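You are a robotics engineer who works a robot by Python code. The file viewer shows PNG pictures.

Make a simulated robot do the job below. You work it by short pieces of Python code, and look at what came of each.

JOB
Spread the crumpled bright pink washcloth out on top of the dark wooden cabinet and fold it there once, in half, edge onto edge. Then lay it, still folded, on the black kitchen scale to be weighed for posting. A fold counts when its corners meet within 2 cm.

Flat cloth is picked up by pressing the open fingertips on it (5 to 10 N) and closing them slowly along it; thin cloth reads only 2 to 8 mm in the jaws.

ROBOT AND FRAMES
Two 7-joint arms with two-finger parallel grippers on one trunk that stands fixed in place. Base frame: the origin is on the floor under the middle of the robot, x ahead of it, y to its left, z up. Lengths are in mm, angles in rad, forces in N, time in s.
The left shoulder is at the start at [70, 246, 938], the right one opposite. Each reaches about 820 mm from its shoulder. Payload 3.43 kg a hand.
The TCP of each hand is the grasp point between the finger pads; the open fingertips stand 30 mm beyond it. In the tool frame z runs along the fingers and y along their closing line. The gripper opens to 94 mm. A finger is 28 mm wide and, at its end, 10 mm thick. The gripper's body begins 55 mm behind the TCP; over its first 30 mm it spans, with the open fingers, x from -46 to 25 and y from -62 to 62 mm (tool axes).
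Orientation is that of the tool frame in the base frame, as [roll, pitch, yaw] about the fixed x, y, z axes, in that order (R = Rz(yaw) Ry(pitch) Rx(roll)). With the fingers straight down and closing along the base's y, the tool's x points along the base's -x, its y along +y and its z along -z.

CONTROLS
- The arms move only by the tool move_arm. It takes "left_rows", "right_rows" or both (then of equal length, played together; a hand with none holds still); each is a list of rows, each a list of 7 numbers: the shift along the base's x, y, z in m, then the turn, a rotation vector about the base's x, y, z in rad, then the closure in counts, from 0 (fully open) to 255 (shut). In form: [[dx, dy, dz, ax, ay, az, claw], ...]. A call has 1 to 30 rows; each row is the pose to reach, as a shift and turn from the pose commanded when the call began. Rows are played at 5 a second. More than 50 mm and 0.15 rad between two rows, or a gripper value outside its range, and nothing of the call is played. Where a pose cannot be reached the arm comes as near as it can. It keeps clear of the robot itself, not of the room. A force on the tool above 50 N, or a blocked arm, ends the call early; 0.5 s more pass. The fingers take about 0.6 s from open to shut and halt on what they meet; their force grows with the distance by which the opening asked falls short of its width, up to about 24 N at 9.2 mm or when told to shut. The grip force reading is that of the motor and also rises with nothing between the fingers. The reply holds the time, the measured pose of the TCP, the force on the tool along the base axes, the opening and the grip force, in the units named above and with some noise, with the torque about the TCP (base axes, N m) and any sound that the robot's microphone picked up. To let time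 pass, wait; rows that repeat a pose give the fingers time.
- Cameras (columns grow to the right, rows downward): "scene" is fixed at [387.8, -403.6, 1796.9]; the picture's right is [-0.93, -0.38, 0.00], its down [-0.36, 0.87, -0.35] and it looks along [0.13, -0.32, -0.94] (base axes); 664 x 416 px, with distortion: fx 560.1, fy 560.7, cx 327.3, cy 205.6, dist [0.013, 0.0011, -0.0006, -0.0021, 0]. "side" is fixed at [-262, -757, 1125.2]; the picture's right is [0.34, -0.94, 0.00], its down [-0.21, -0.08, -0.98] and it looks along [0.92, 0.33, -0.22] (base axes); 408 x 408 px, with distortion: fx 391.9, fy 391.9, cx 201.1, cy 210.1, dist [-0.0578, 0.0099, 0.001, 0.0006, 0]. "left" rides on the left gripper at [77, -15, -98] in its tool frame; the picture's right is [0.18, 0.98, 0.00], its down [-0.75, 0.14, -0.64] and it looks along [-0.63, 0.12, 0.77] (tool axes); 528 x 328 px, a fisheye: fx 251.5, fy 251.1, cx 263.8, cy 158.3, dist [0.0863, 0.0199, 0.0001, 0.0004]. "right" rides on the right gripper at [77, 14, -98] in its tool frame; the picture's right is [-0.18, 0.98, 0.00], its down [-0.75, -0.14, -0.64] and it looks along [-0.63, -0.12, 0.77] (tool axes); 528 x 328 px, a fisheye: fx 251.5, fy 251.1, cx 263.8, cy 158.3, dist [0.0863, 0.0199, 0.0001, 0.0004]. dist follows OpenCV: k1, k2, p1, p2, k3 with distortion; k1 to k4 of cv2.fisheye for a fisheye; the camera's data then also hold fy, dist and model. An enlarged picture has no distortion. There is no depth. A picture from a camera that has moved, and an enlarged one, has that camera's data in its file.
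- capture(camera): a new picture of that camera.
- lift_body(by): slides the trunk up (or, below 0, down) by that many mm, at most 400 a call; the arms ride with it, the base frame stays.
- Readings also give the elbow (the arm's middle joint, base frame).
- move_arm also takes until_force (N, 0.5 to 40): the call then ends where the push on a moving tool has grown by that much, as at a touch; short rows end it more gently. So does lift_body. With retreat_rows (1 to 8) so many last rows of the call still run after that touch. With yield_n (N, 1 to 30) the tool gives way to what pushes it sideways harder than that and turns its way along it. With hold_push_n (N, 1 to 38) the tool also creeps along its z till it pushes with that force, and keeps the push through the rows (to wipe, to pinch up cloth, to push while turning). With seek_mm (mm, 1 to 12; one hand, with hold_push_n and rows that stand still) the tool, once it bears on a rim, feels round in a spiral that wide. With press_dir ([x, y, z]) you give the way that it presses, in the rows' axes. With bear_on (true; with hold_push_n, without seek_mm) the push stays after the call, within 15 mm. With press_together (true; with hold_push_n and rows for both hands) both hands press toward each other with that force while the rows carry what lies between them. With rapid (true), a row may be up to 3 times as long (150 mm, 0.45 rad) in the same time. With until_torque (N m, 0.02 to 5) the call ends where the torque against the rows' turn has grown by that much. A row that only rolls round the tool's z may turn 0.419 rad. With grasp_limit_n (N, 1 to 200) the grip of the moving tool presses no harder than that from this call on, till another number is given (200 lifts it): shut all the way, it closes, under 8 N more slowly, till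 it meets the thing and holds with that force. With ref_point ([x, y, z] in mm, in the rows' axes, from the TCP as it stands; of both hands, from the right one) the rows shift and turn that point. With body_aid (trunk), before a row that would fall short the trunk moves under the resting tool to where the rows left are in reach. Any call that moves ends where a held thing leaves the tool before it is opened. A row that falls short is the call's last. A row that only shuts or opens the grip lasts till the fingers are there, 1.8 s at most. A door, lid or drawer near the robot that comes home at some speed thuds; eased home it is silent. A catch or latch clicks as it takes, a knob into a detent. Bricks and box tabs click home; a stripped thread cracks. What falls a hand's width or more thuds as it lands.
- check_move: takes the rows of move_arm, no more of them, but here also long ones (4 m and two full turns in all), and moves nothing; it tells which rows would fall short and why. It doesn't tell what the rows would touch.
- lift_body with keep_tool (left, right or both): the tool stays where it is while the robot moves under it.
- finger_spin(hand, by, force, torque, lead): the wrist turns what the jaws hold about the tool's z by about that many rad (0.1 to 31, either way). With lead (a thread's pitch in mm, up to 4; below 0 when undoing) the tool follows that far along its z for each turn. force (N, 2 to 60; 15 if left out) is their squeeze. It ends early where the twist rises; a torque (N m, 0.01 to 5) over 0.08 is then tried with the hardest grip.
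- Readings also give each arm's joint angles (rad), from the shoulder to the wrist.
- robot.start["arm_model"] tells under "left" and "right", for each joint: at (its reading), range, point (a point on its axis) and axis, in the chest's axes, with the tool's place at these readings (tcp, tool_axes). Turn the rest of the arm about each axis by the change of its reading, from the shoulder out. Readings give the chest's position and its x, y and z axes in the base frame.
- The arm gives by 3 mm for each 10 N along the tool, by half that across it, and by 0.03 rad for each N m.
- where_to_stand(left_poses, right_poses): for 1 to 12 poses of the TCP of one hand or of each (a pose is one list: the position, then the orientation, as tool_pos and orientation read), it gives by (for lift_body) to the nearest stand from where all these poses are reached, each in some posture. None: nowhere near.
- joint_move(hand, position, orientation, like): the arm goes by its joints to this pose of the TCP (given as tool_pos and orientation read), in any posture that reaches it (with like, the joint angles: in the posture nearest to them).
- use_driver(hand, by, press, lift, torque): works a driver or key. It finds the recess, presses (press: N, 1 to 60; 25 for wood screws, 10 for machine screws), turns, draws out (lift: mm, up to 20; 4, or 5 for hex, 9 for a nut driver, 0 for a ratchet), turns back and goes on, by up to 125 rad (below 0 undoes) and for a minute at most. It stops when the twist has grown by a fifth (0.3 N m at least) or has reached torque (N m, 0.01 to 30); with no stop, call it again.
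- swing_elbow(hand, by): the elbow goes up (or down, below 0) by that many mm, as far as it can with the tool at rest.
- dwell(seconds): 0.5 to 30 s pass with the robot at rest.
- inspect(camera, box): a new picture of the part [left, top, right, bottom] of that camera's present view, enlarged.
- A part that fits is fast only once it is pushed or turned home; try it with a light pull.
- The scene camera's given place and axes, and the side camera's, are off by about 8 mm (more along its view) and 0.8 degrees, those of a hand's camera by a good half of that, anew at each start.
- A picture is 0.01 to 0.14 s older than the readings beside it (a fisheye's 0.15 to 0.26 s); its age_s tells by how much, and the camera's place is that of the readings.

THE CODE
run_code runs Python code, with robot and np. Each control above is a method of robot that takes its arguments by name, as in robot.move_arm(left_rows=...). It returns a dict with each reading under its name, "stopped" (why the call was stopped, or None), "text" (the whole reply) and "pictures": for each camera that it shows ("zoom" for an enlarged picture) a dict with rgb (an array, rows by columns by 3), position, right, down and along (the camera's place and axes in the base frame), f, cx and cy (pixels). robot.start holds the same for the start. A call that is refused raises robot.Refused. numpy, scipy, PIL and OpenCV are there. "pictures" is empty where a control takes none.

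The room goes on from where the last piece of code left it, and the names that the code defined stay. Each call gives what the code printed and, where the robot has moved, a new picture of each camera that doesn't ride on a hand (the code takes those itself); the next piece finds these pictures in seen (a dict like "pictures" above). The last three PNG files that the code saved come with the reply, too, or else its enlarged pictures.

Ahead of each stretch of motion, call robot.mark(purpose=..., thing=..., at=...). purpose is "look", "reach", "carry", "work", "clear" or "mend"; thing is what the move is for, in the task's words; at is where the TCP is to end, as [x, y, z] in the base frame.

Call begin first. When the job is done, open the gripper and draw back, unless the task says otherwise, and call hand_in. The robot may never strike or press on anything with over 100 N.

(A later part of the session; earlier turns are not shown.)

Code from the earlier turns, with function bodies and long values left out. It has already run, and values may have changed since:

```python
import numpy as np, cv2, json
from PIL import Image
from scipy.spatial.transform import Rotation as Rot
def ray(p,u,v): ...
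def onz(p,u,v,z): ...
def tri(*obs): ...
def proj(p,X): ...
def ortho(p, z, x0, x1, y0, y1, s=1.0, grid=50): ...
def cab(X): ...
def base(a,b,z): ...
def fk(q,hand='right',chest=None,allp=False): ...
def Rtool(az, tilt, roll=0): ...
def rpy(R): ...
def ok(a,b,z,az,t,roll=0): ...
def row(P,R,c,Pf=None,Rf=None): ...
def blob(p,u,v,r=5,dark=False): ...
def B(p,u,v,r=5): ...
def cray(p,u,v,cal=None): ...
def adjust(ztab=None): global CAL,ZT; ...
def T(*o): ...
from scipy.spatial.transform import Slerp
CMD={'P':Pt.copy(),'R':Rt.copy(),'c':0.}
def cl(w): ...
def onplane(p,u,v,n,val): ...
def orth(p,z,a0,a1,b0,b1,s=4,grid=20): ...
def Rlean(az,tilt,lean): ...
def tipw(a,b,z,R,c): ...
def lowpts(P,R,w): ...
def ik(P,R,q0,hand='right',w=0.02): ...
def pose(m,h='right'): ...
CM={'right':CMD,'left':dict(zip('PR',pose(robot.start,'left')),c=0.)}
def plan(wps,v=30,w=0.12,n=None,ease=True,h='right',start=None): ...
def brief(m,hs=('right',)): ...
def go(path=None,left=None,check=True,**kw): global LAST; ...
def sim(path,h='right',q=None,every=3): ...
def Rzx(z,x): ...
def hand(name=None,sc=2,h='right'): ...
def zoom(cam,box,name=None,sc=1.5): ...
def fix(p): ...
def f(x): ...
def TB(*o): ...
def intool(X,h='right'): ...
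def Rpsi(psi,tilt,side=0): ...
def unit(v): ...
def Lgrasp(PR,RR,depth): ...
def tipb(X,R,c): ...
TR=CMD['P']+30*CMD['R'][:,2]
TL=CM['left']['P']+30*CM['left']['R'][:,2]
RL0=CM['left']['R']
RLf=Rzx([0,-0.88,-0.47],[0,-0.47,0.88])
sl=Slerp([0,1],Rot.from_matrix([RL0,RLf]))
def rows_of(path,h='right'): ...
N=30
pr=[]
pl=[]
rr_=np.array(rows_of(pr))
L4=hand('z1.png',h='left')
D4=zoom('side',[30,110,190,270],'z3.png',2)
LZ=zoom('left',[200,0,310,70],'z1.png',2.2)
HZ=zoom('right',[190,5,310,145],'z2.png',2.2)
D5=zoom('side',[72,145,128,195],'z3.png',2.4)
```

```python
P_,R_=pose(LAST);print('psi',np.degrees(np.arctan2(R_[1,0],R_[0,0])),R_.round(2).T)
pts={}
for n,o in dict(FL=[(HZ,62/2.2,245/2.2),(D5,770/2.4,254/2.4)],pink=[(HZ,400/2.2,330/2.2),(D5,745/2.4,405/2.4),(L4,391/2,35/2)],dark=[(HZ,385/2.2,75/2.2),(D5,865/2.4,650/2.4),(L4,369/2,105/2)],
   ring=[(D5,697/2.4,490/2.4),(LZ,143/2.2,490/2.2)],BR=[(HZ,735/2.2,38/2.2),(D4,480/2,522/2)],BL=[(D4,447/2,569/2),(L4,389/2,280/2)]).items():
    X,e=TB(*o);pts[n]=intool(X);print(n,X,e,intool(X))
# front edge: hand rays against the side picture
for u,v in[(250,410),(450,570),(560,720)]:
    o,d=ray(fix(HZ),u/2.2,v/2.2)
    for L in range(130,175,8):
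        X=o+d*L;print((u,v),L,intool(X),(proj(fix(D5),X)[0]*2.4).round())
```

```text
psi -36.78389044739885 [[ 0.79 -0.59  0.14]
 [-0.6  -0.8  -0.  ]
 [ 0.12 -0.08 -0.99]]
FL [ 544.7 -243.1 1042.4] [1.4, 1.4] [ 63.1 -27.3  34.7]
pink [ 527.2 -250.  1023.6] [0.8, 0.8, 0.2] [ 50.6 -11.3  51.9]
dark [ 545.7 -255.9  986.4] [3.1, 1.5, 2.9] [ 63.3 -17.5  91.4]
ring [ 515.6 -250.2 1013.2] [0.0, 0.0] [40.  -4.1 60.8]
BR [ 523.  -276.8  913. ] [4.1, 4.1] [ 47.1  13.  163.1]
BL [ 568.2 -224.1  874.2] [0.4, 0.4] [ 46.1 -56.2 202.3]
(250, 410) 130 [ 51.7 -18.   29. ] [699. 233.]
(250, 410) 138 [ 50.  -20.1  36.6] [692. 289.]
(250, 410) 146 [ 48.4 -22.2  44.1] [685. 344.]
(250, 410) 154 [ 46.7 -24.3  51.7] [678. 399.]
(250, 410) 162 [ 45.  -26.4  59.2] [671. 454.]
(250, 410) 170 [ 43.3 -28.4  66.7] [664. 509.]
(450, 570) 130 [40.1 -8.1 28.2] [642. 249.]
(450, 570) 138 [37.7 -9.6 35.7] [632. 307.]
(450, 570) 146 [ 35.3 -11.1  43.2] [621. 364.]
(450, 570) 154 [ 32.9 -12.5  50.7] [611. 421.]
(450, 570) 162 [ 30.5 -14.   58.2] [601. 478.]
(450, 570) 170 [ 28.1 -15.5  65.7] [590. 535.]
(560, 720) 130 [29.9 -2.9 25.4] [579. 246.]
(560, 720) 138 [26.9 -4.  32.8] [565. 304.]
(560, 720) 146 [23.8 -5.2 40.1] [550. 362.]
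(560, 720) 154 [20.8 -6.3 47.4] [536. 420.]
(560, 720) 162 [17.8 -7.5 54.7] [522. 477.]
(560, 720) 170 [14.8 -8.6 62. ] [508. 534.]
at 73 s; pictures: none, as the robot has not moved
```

```python
CM['left']['c']=255.
FLt=np.array([63,-27,34.]);e1=unit([.78,-.61,.14]);e2=unit([0,.17,.985])
def Lg2(PR,RR,back):
    z=RR@unit(-0.906*e1+0.42*e2);x=RR@unit(-0.42*e1-0.906*e2);R=Rzx(z,x)
    return PR+RR@(FLt-25*e1+18*e2)-R[:,2]*(30+back),R
PR=np.array([470,-235,1068.]);RR=Rpsi(35,8)
Pg,Rg=Lg2(PR,RR,0);Pp,_=Lg2(PR,RR,55);print(Pg.round(),Pp.round(),Rg.round(2).T)
pr=plan([(PR,RR,255)],v=25,w=0.11)
pl=plan([(Pp,Rg,cl(26))],n=len(pr),h='left')
for i in range(0,len(pr),3):
    Pl,Rl,_=pl[i];print(i,(Rl.T@(pr[i][0]+pr[i][1]@FLt-Pl)).round())
robot.mark(purpose='mend',thing='take the second corner of the pink washcloth again, deeper',at=[float(x) for x in Pg])
m=go(pr,pl)
L5=hand('z1.png',h='left');H12=hand('z2.png');LZ=zoom('left',[200,10,330,150],'z3.png',1.8)
```

```text
[ 511. -172. 1038.] [ 522. -123. 1059.] [[-0.31 -0.32  0.9 ]
 [-0.93  0.29 -0.22]
 [-0.19 -0.9  -0.39]]
0 [ 45. -81. 111.]
3 [ 31. -71.  93.]
6 [ 18. -51.  75.]
9 [ 10. -24.  61.]
12 [ 6. -0. 55.]
right t 76.7 tcp [ 467.6 -235.1 1068.6] cab [ 141.1 -291.7 1068.6] F [-0.1  0.   0. ] w 3.1 gf 23.8 q [-0.534, 2.375, -2.032, 1.527, 1.471, 2.21, -0.695] elbow [195.9, -428.3, 1127.2]
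left t 76.7 tcp [ 521.8 -122.2 1060.6] cab [  23.5 -334.9 1060.6] F [0.6 0.3 0.7] w 26.5 gf 0.0 q [2.374, 0.105, 0.834, 1.143, 0.927, -1.297, 1.812] elbow [284.7, 253.8, 1133.5]
chest 939.7
at 78 s; pictures: scene, side, z1.png, z2.png, z3.png
```

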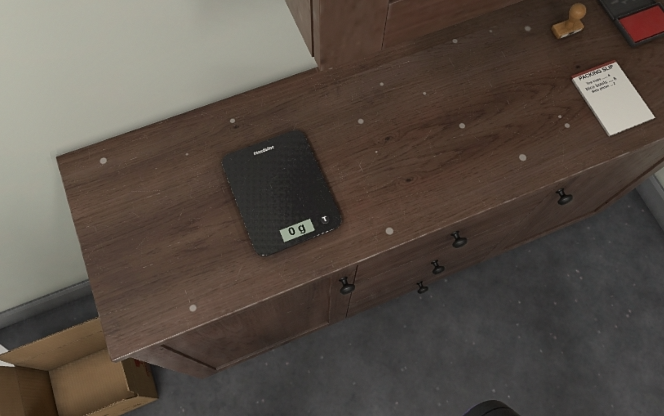

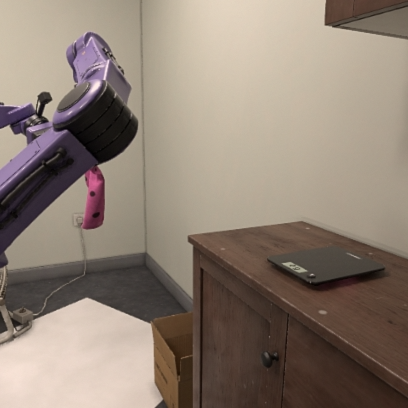

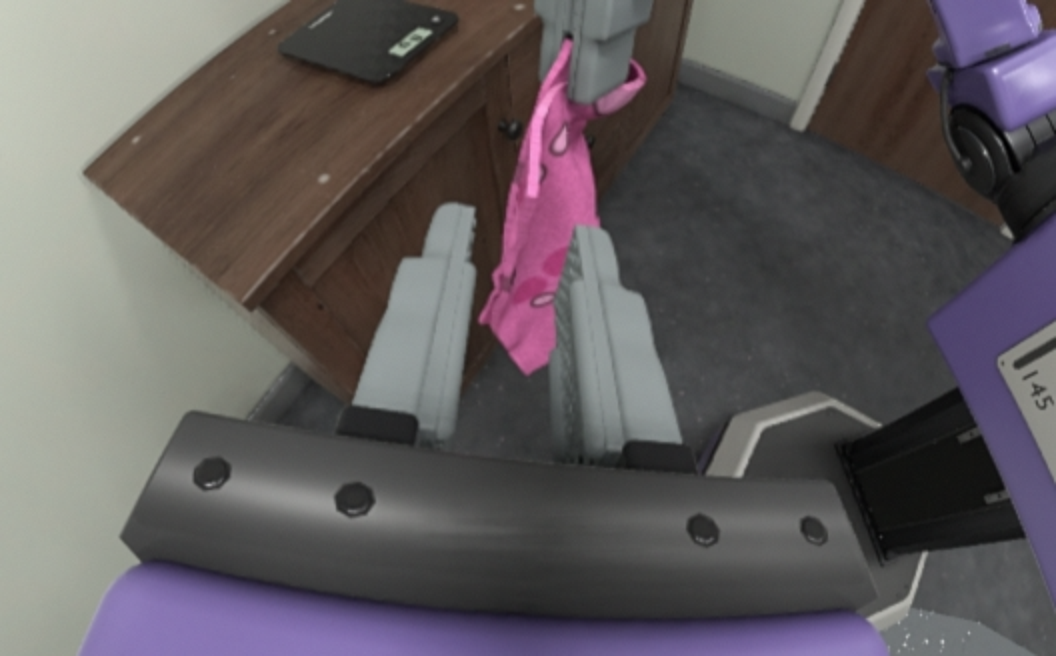

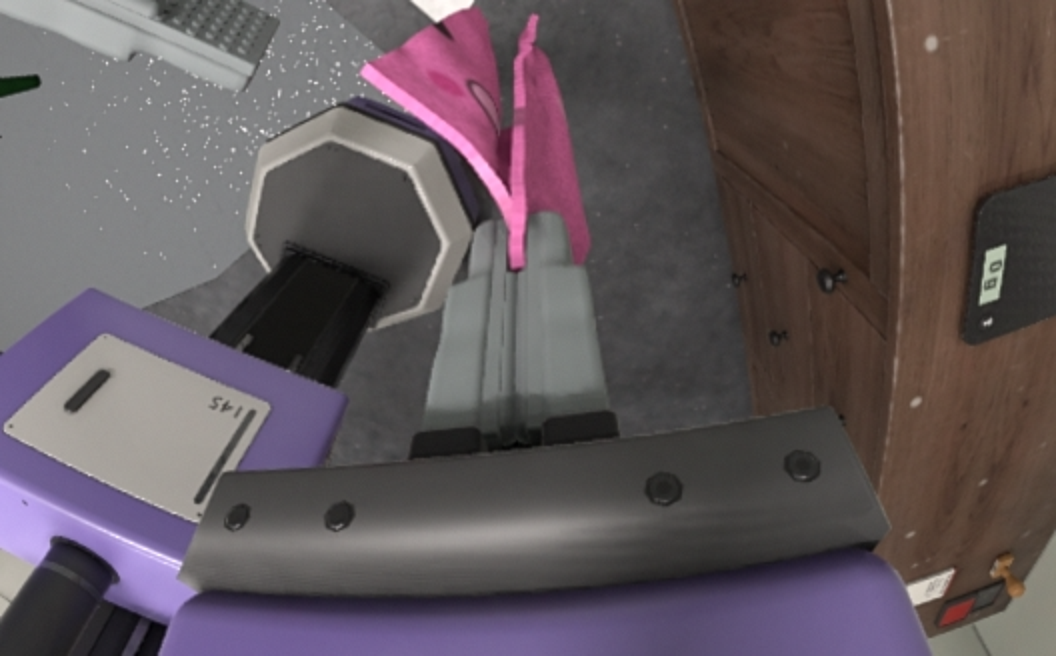

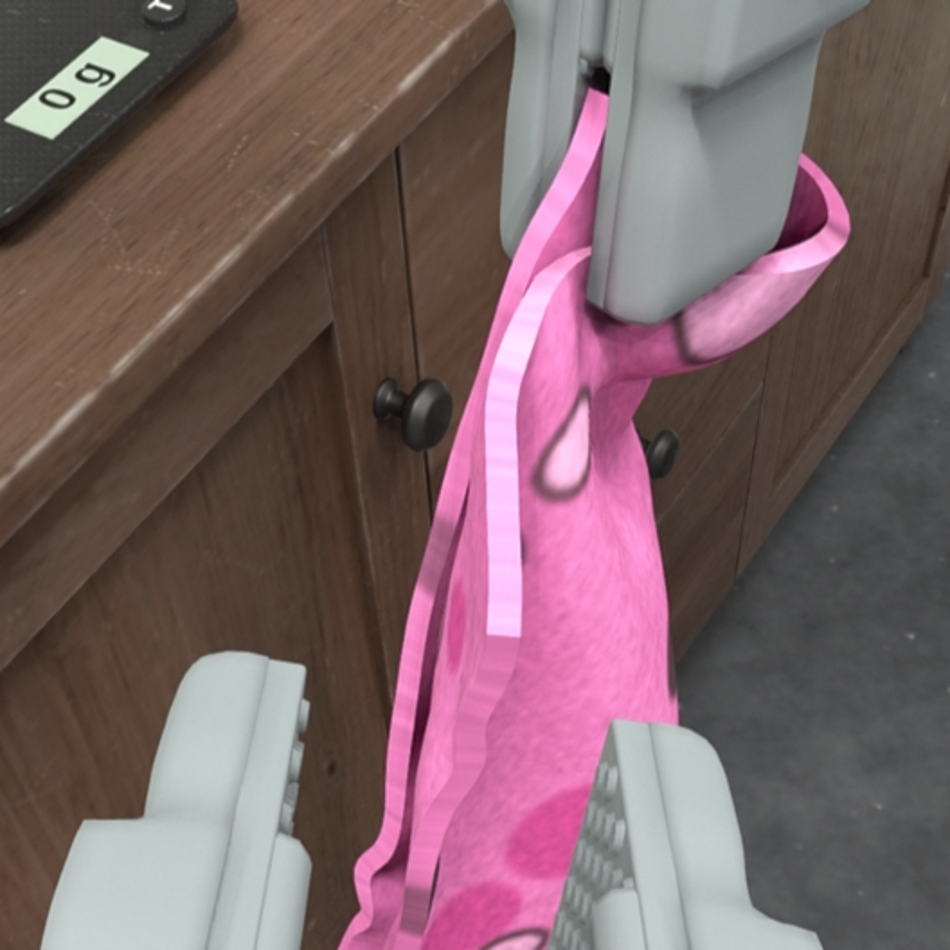

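```python
X,e=TB((LZ,503/1.8,636/1.8),(H12,366/2,70/2));c=intool(X,'left');print(e,c,intool(X))
PL_,RL_=CM['left']['P'],CM['left']['R']
adv=c[2]-30+30
Pg=PL_+RL_@[c[0]-6,c[1],adv];print(adv)
pl=plan([(PL_+RL_@[c[0]-6,c[1],adv/2],RL_,cl(20)),(Pg,RL_,cl(16))],v=14,h='left')+[(Pg,RL_,255)]*2
if abs(c[1])<8 and 40<adv<70 and abs(c[0]-6)<10:
    m=go(None,pl)
    L6=hand('z1.png',h='left');H13=hand('z2.png')
```

```text
[0.6, 0.6] [ 8.2  3.8 55.8] [ 62.2 -27.5  32.7]
55.8
right t 81.1 tcp [ 468.1 -235.1 1069. ] cab [ 140.7 -291.3 1069. ] F [ 0.8 -0.6  0. ] w 3.1 gf 24.3 q [-0.536, 2.377, -2.032, 1.524, 1.471, 2.21, -0.696] elbow [194.6, -425.9, 1130.5]
left t 81.1 tcp [ 507.9 -173.6 1039.1] cab [  69.3 -307.7 1039.1] F [-0.5 -0.3  0.1] w 2.7 gf 23.5 q [2.351, 0.005, 0.86, 1.133, 0.929, -1.187, 1.765] elbow [290.5, 223.5, 1131.2]
chest 939.7
at 81 s; pictures: scene, side, z1.png, z2.png
```

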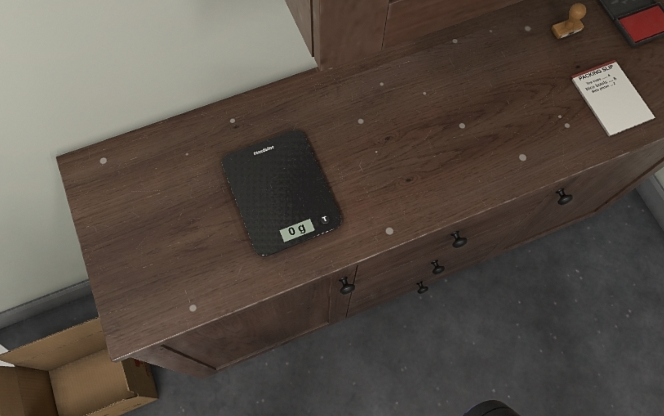

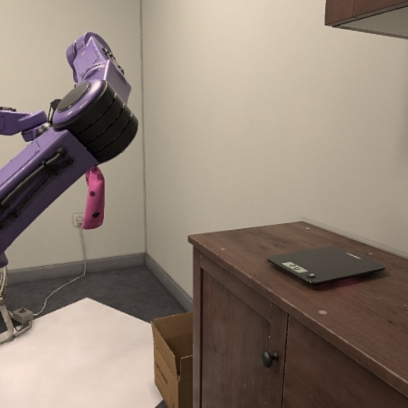

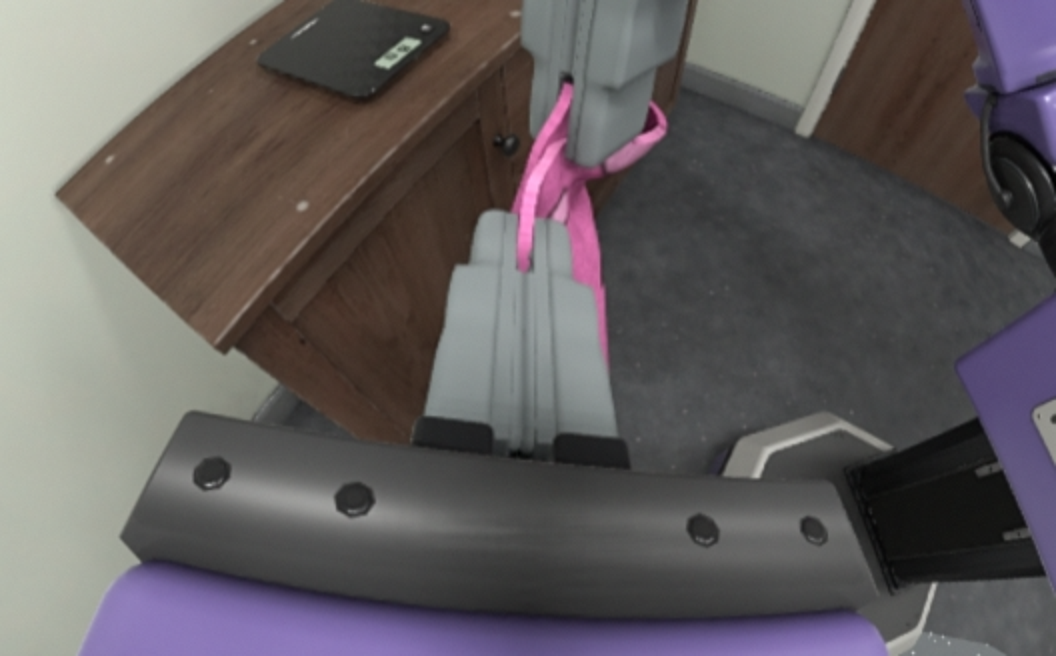

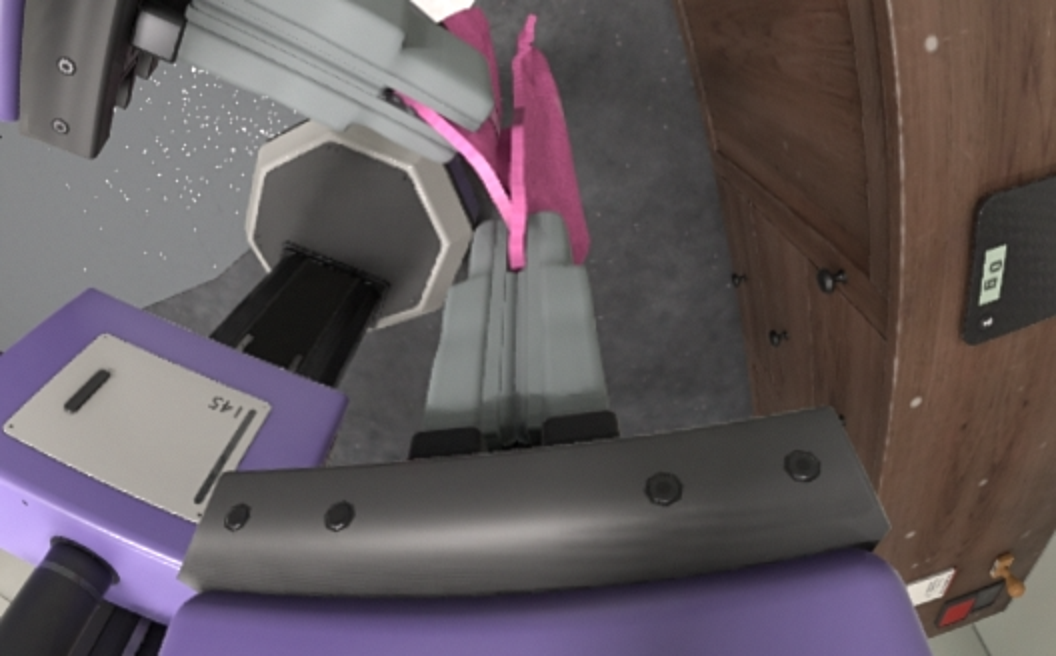

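```python
TR=CMD['P']+30*CMD['R'][:,2];TL=CM['left']['P']+30*CM['left']['R'][:,2];print(TR.round(),TL.round(),CMD['R'].T@(TL-TR))
R1=Rpsi(5,8);tr=TL-R1@np.array([37,-37,19.])
pr=[(CMD['P'],CMD['R'],255)]*2+plan([tipb(tr,R1,255)],n=8)
robot.mark(purpose='mend',thing='free the pinched edge of the pink washcloth',at=[float(x) for x in pr[-1][0]])
m=go(pr,grasp_limit_n=3,until_force=12)
L6=hand('z1.png',h='left');H13=hand('z2.png');LZ=zoom('left',[220,0,360,130],'z3.png',1.8)
```

```text
[ 473. -233. 1038.] [ 501. -200. 1027.] [ 39.87363913 -10.91392114  16.8910731 ]
right t 83.7 tcp [ 461.5 -241.  1072. ] cab [ 149.5 -291.7 1072. ] F [ 0.8  3.  -0.8] w 4.7 gf 2.9 q [-0.51, 2.37, -2.026, 1.566, 1.396, 2.251, -0.188] elbow [191.7, -429.6, 1129.9]
chest 939.7
at 85 s; pictures: scene, side, z1.png, z2.png, z3.png
```

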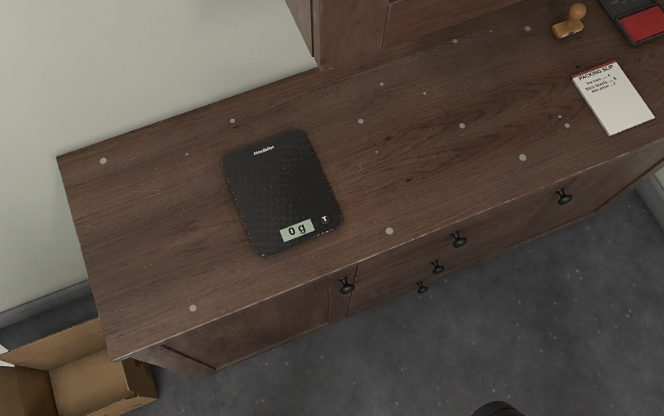

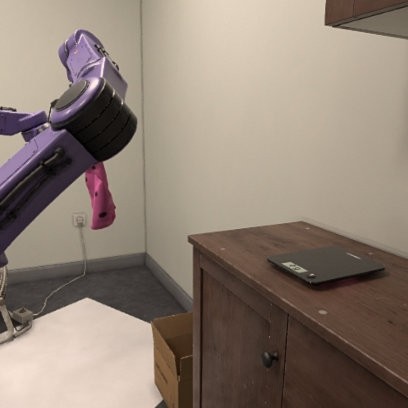

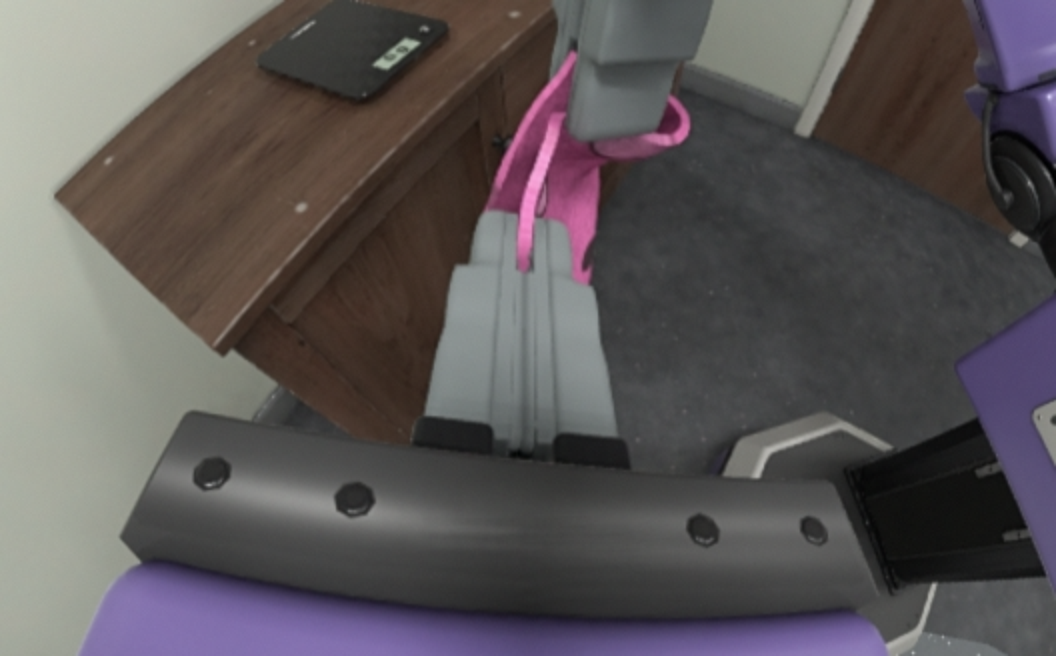

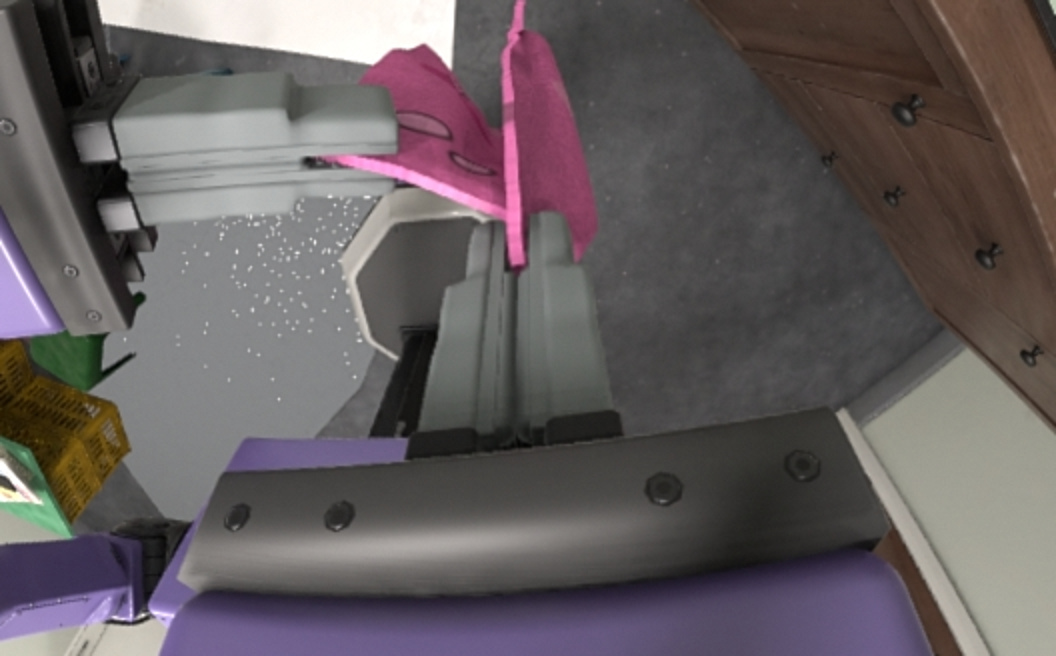

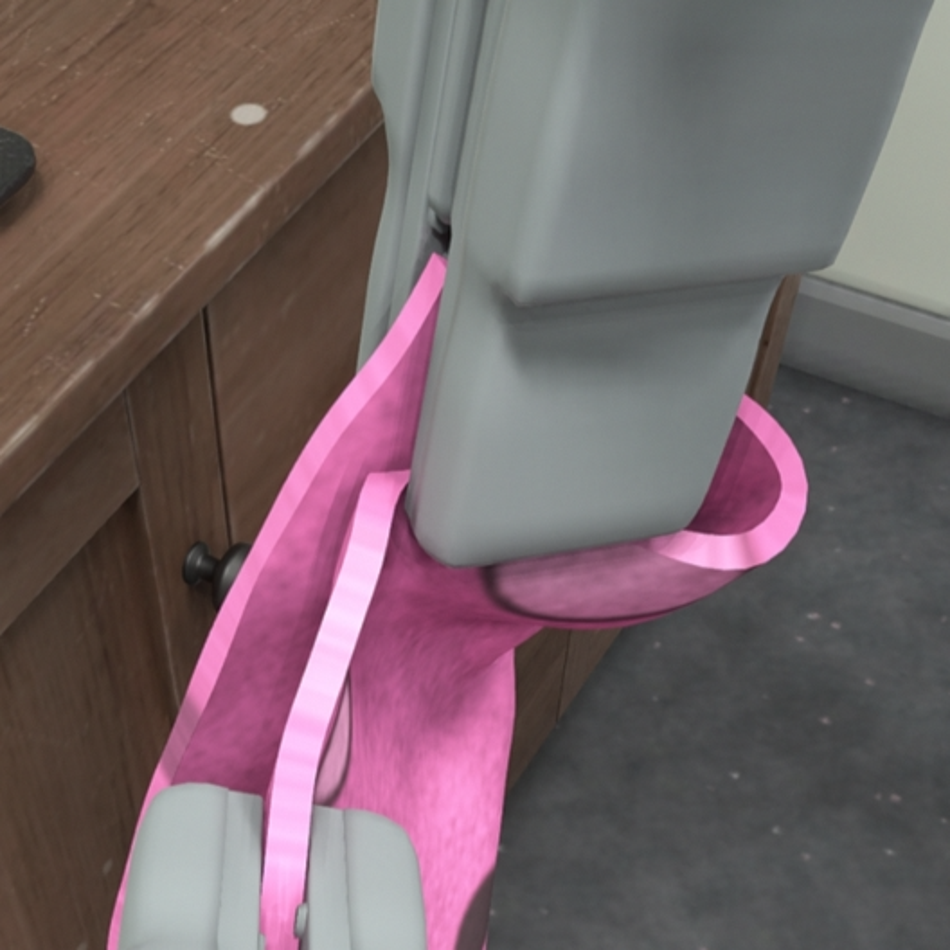

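```python
R2=Rpsi(-5,8);tr=TL-R2@np.array([29,-40,41.])
m=go(plan([tipb(tr,R2,255)],n=6),until_force=10)
H13=hand('z2.png');LZ=zoom('left',[220,0,360,130],'z3.png',1.8)
```

```text
right t 87.3 tcp [ 458.5 -234.6 1093.1] cab [ 147.2 -298.4 1093.1] F [ 3.   4.8 -4.8] w 5.3 gf 4.0 q [-0.482, 2.433, -2.035, 1.496, 1.372, 2.325, -0.082] elbow [191.8, -414.3, 1142.7]
chest 939.7
at 88 s; pictures: scene, side, z2.png, z3.png
```

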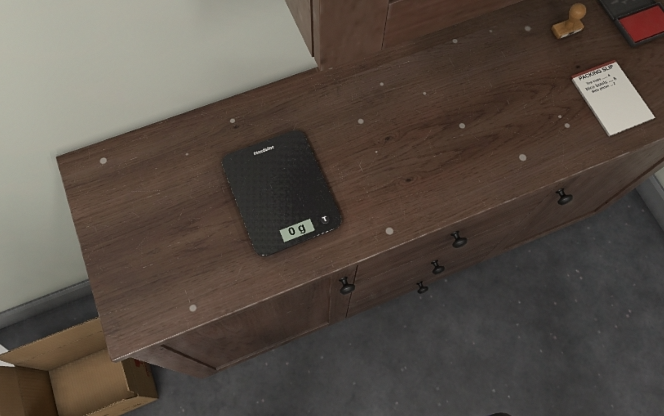

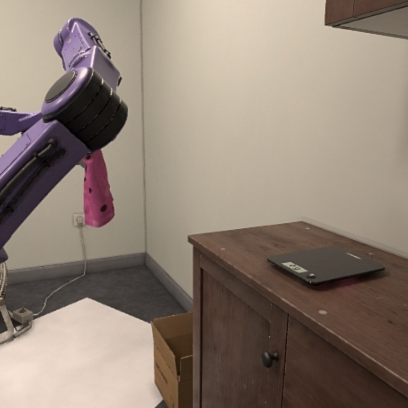

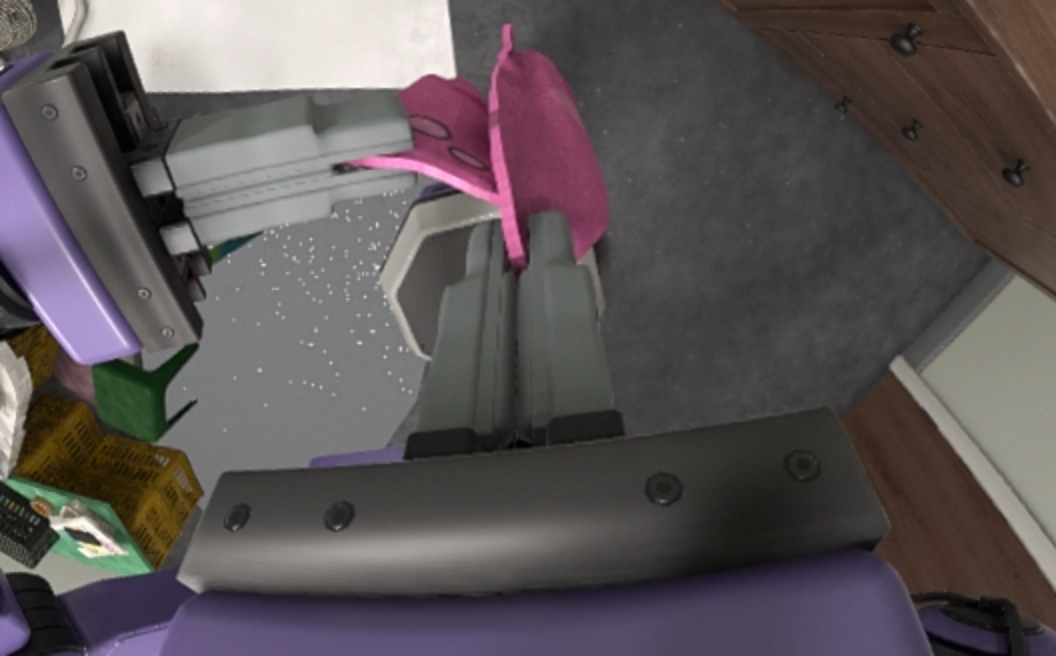

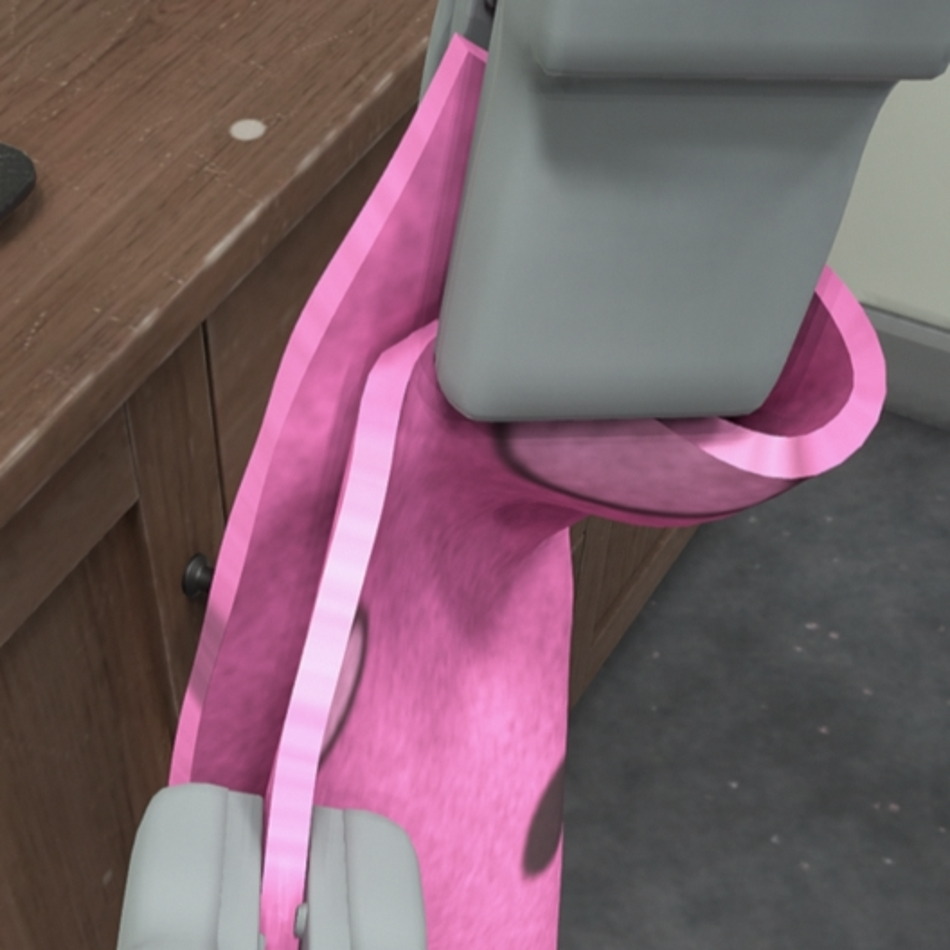

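```python
m=go([(CMD['P'],CMD['R'],cl(12))]*2,grasp_limit_n=200)
print(m['left_force'],m['left_grip_width'])
H13=hand('z2.png');LZ=zoom('left',[220,0,360,130],'z3.png',1.8);D5=zoom('side',[60,135,140,240],'z1.png',2)
```

```text
right t 91.7 tcp [ 458.7 -235.7 1094.4] cab [ 147.9 -297.4 1094.4] F [-0.3  0.2 -1.6] w 12.3 gf 0.0 q [-0.476, 2.431, -2.037, 1.497, 1.368, 2.328, -0.082] elbow [190.6, -413.1, 1139.1]
chest 939.7 
[-0.5, 0.0, 0.1] 2.7
at 94 s; pictures: scene, side, z2.png, z3.png, z1.png
```

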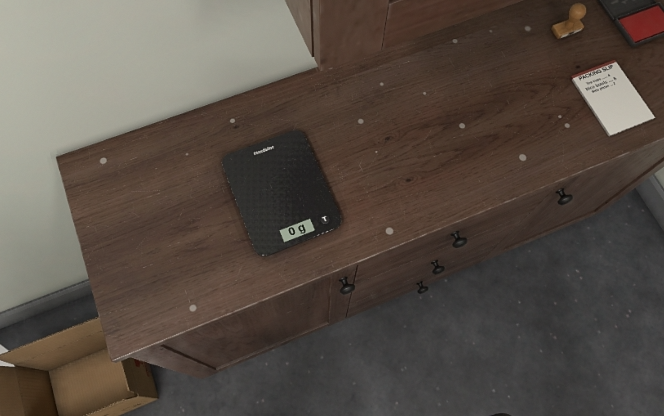

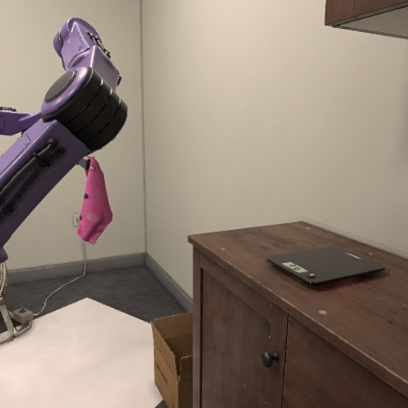

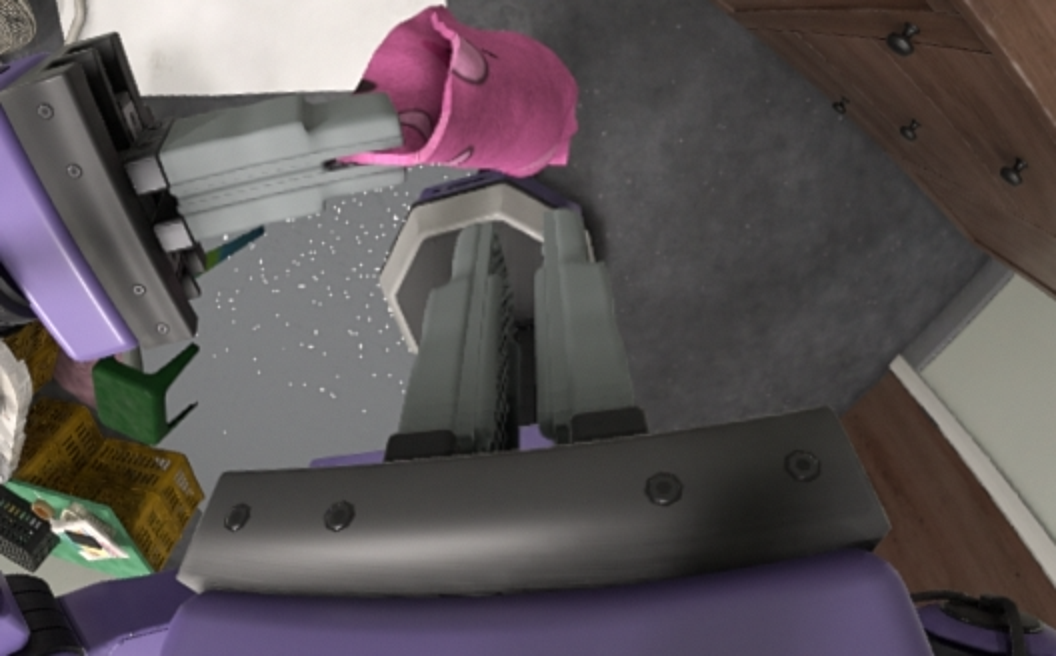

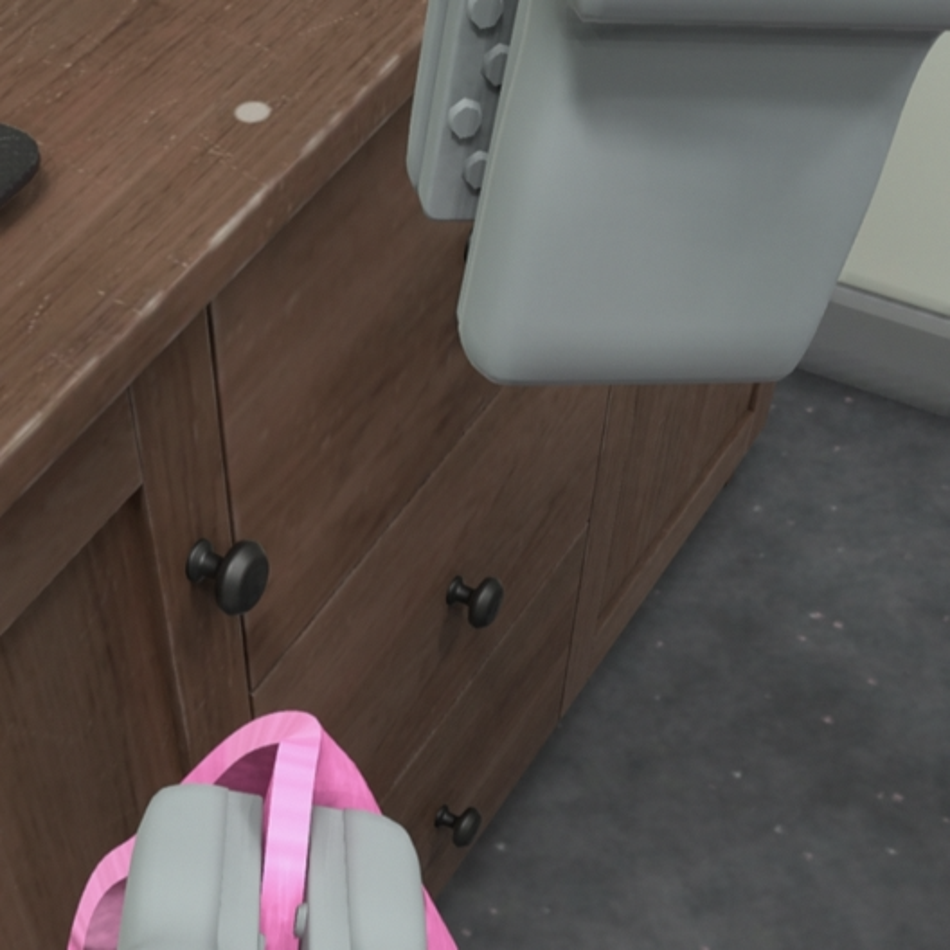

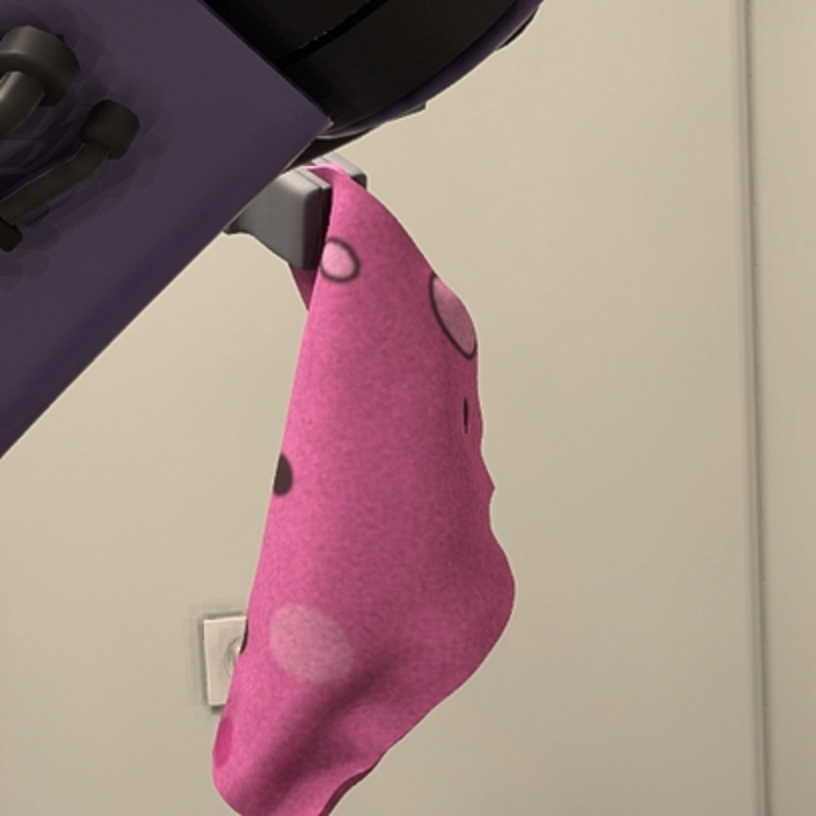

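```python
D5=zoom('side',[62,185,128,251],'z1.png',2.4);HZ=zoom('right',[175,0,300,100],'z2.png',2.2);L7=hand('z3.png',h='left')
```

```text
at 97 s; pictures: z1.png, z2.png, z3.png
```

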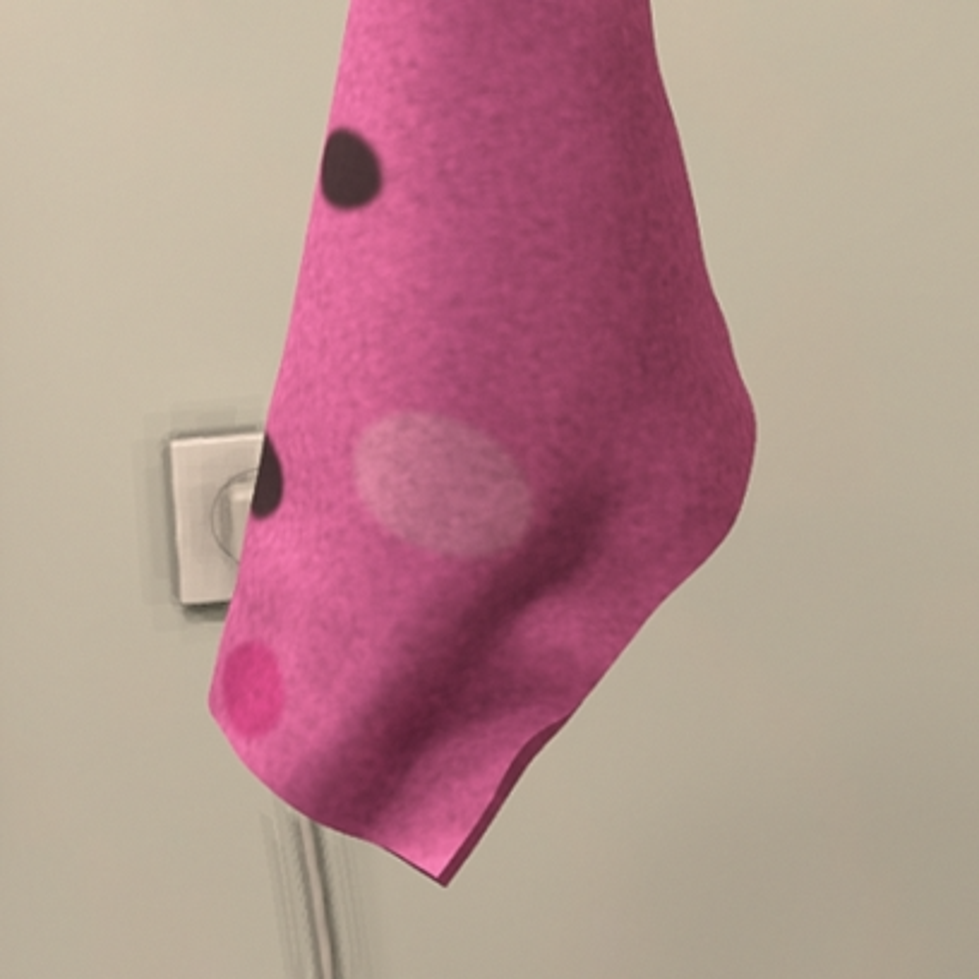

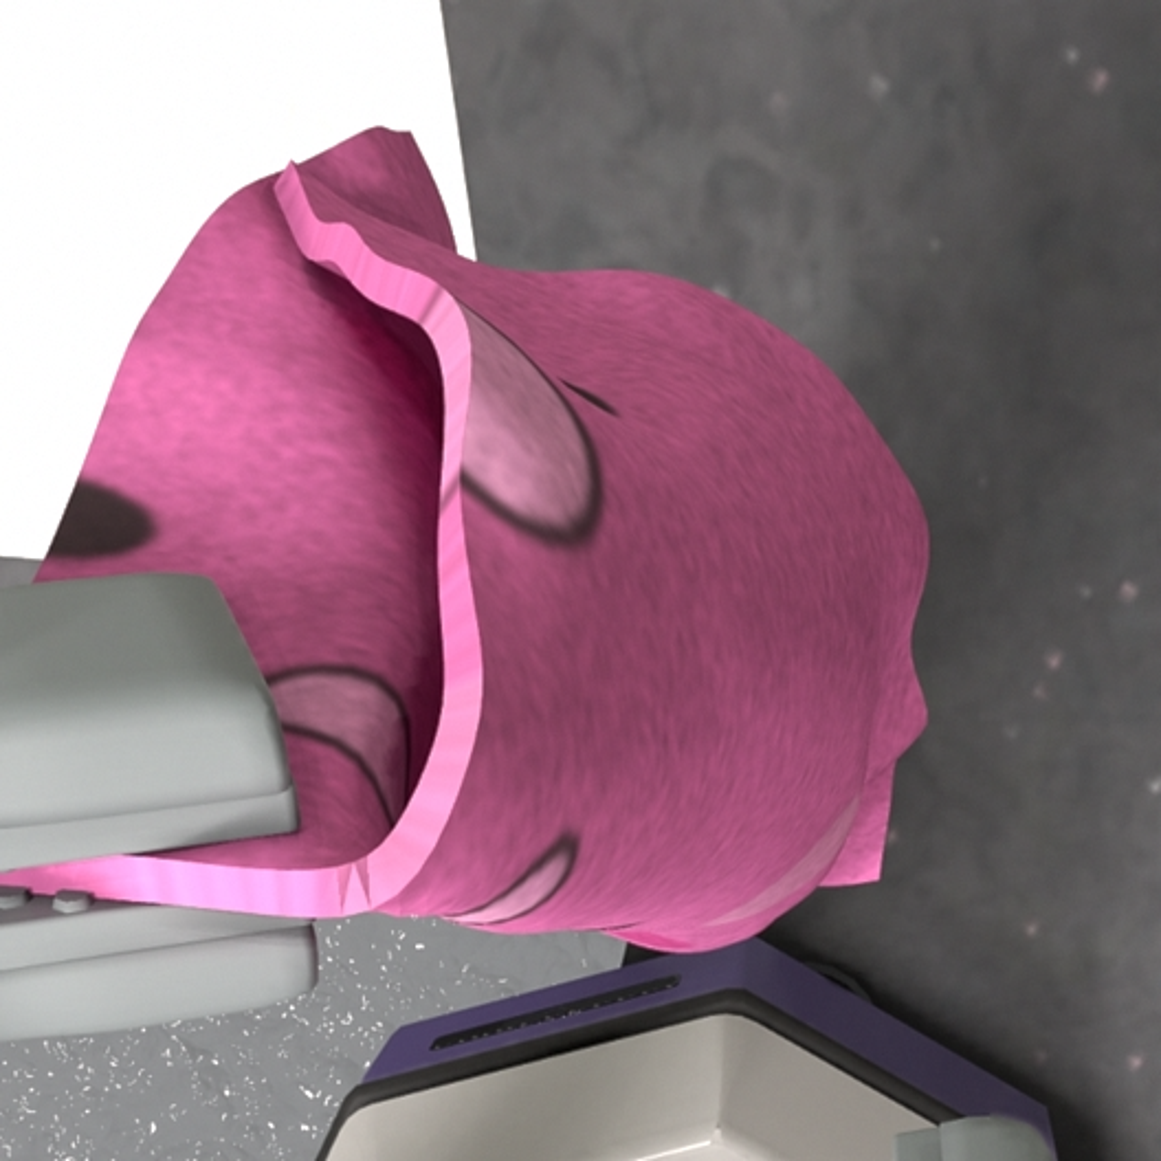

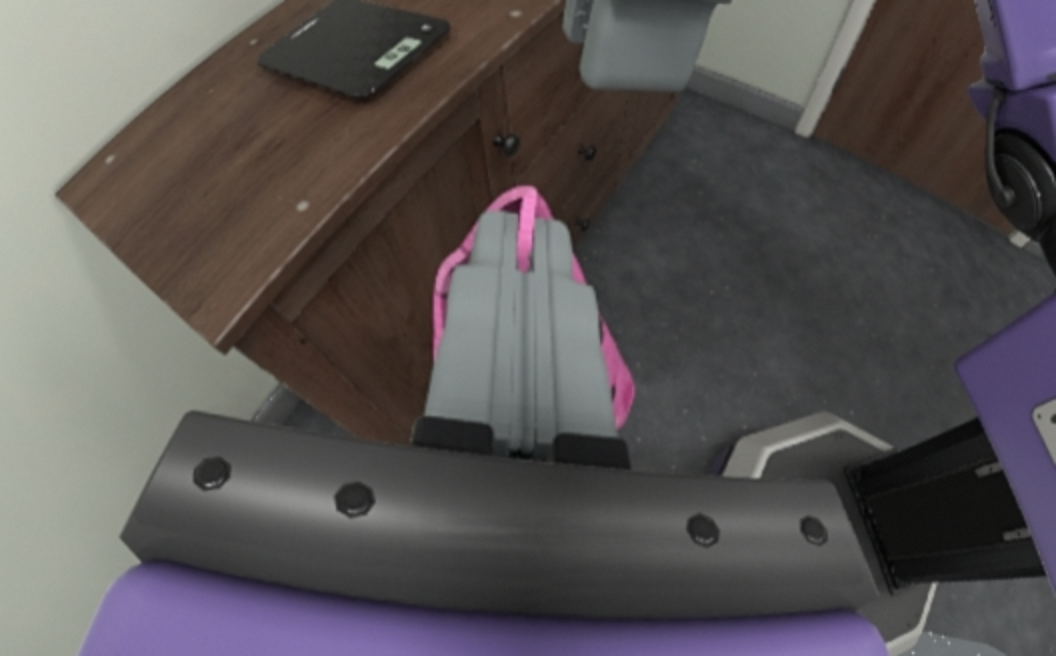

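```python
PL_,RL_=pose(LAST,'left');FL=PL_+RL_@[6,0,0];print('FL',FL.round(),RL_.round(2).T)
X,e=TB((HZ,878/2.2,880/2.2),(D5,445/2.4,885/2.4));print('BR',X,e,np.linalg.norm(X-FL))
X,e=TB((HZ,800/2.2,875/2.2),(D5,443/2.4,484/2.4));print('pale',X,e)
X,e=TB((HZ,926/2.2,715/2.2),(D5,545/2.4,735/2.4));print('right edge',X,e)
D6=zoom('side',[60,135,140,240],'z1.png',2.4)
im=np.array(Image.open('z1.png'))
for n,(u,v) in dict(FR=(288,165),FRb=(325,245),FRc=(440,300),BL=(395,130),BLb=(215,205)).items():
    o,d=ray(fix(HZ),u/2.2,v/2.2)
    for L in range(220,341,20):
        X=o+d*L;q=proj(fix(D6),X)[0]*2.4
        if n in('FR','BL'): print(n,L,X.round(),round(np.linalg.norm(X-FL)),q.round())
        cv2.circle(im,(int(q[0]),int(q[1])),3,{'FR':(0,255,0),'BL':(0,0,255)}.get(n,(255,255,0)),-1)
Image.fromarray(im).save('z1.png')
```

```text
FL [ 507. -175. 1046.] [[-0.31 -0.32  0.9 ]
 [-0.93  0.29 -0.22]
 [-0.19 -0.9  -0.39]]
BR [ 442.4 -234.3  850.9] [1.7, 1.7] 214.03746290802877
pale [ 458.7 -227.5  910. ] [0.8, 0.8]
right edge [ 465.2 -244.2  869.3] [3.5, 3.5]
FR 220 [ 543. -208.  986.] 78 [527. 412.]
FR 240 [ 545. -203.  967.] 93 [521. 482.]
FR 260 [ 547. -199.  947.] 109 [514. 551.]
FR 280 [ 549. -194.  928.] 127 [508. 620.]
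FR 300 [ 552. -190.  909.] 145 [502. 687.]
FR 320 [ 554. -186.  889.] 164 [496. 753.]
FR 340 [ 556. -181.  870.] 183 [490. 818.]
BL 220 [ 543. -217.  984.] 84 [559. 421.]
BL 240 [ 545. -214.  965.] 98 [555. 492.]
BL 260 [ 548. -210.  945.] 115 [551. 563.]
BL 280 [ 550. -207.  926.] 132 [547. 632.]
BL 300 [ 552. -203.  906.] 150 [544. 700.]
BL 320 [ 554. -199.  886.] 168 [540. 767.]
BL 340 [ 556. -196.  867.] 187 [537. 834.]
at 97 s; pictures: z1.png
```

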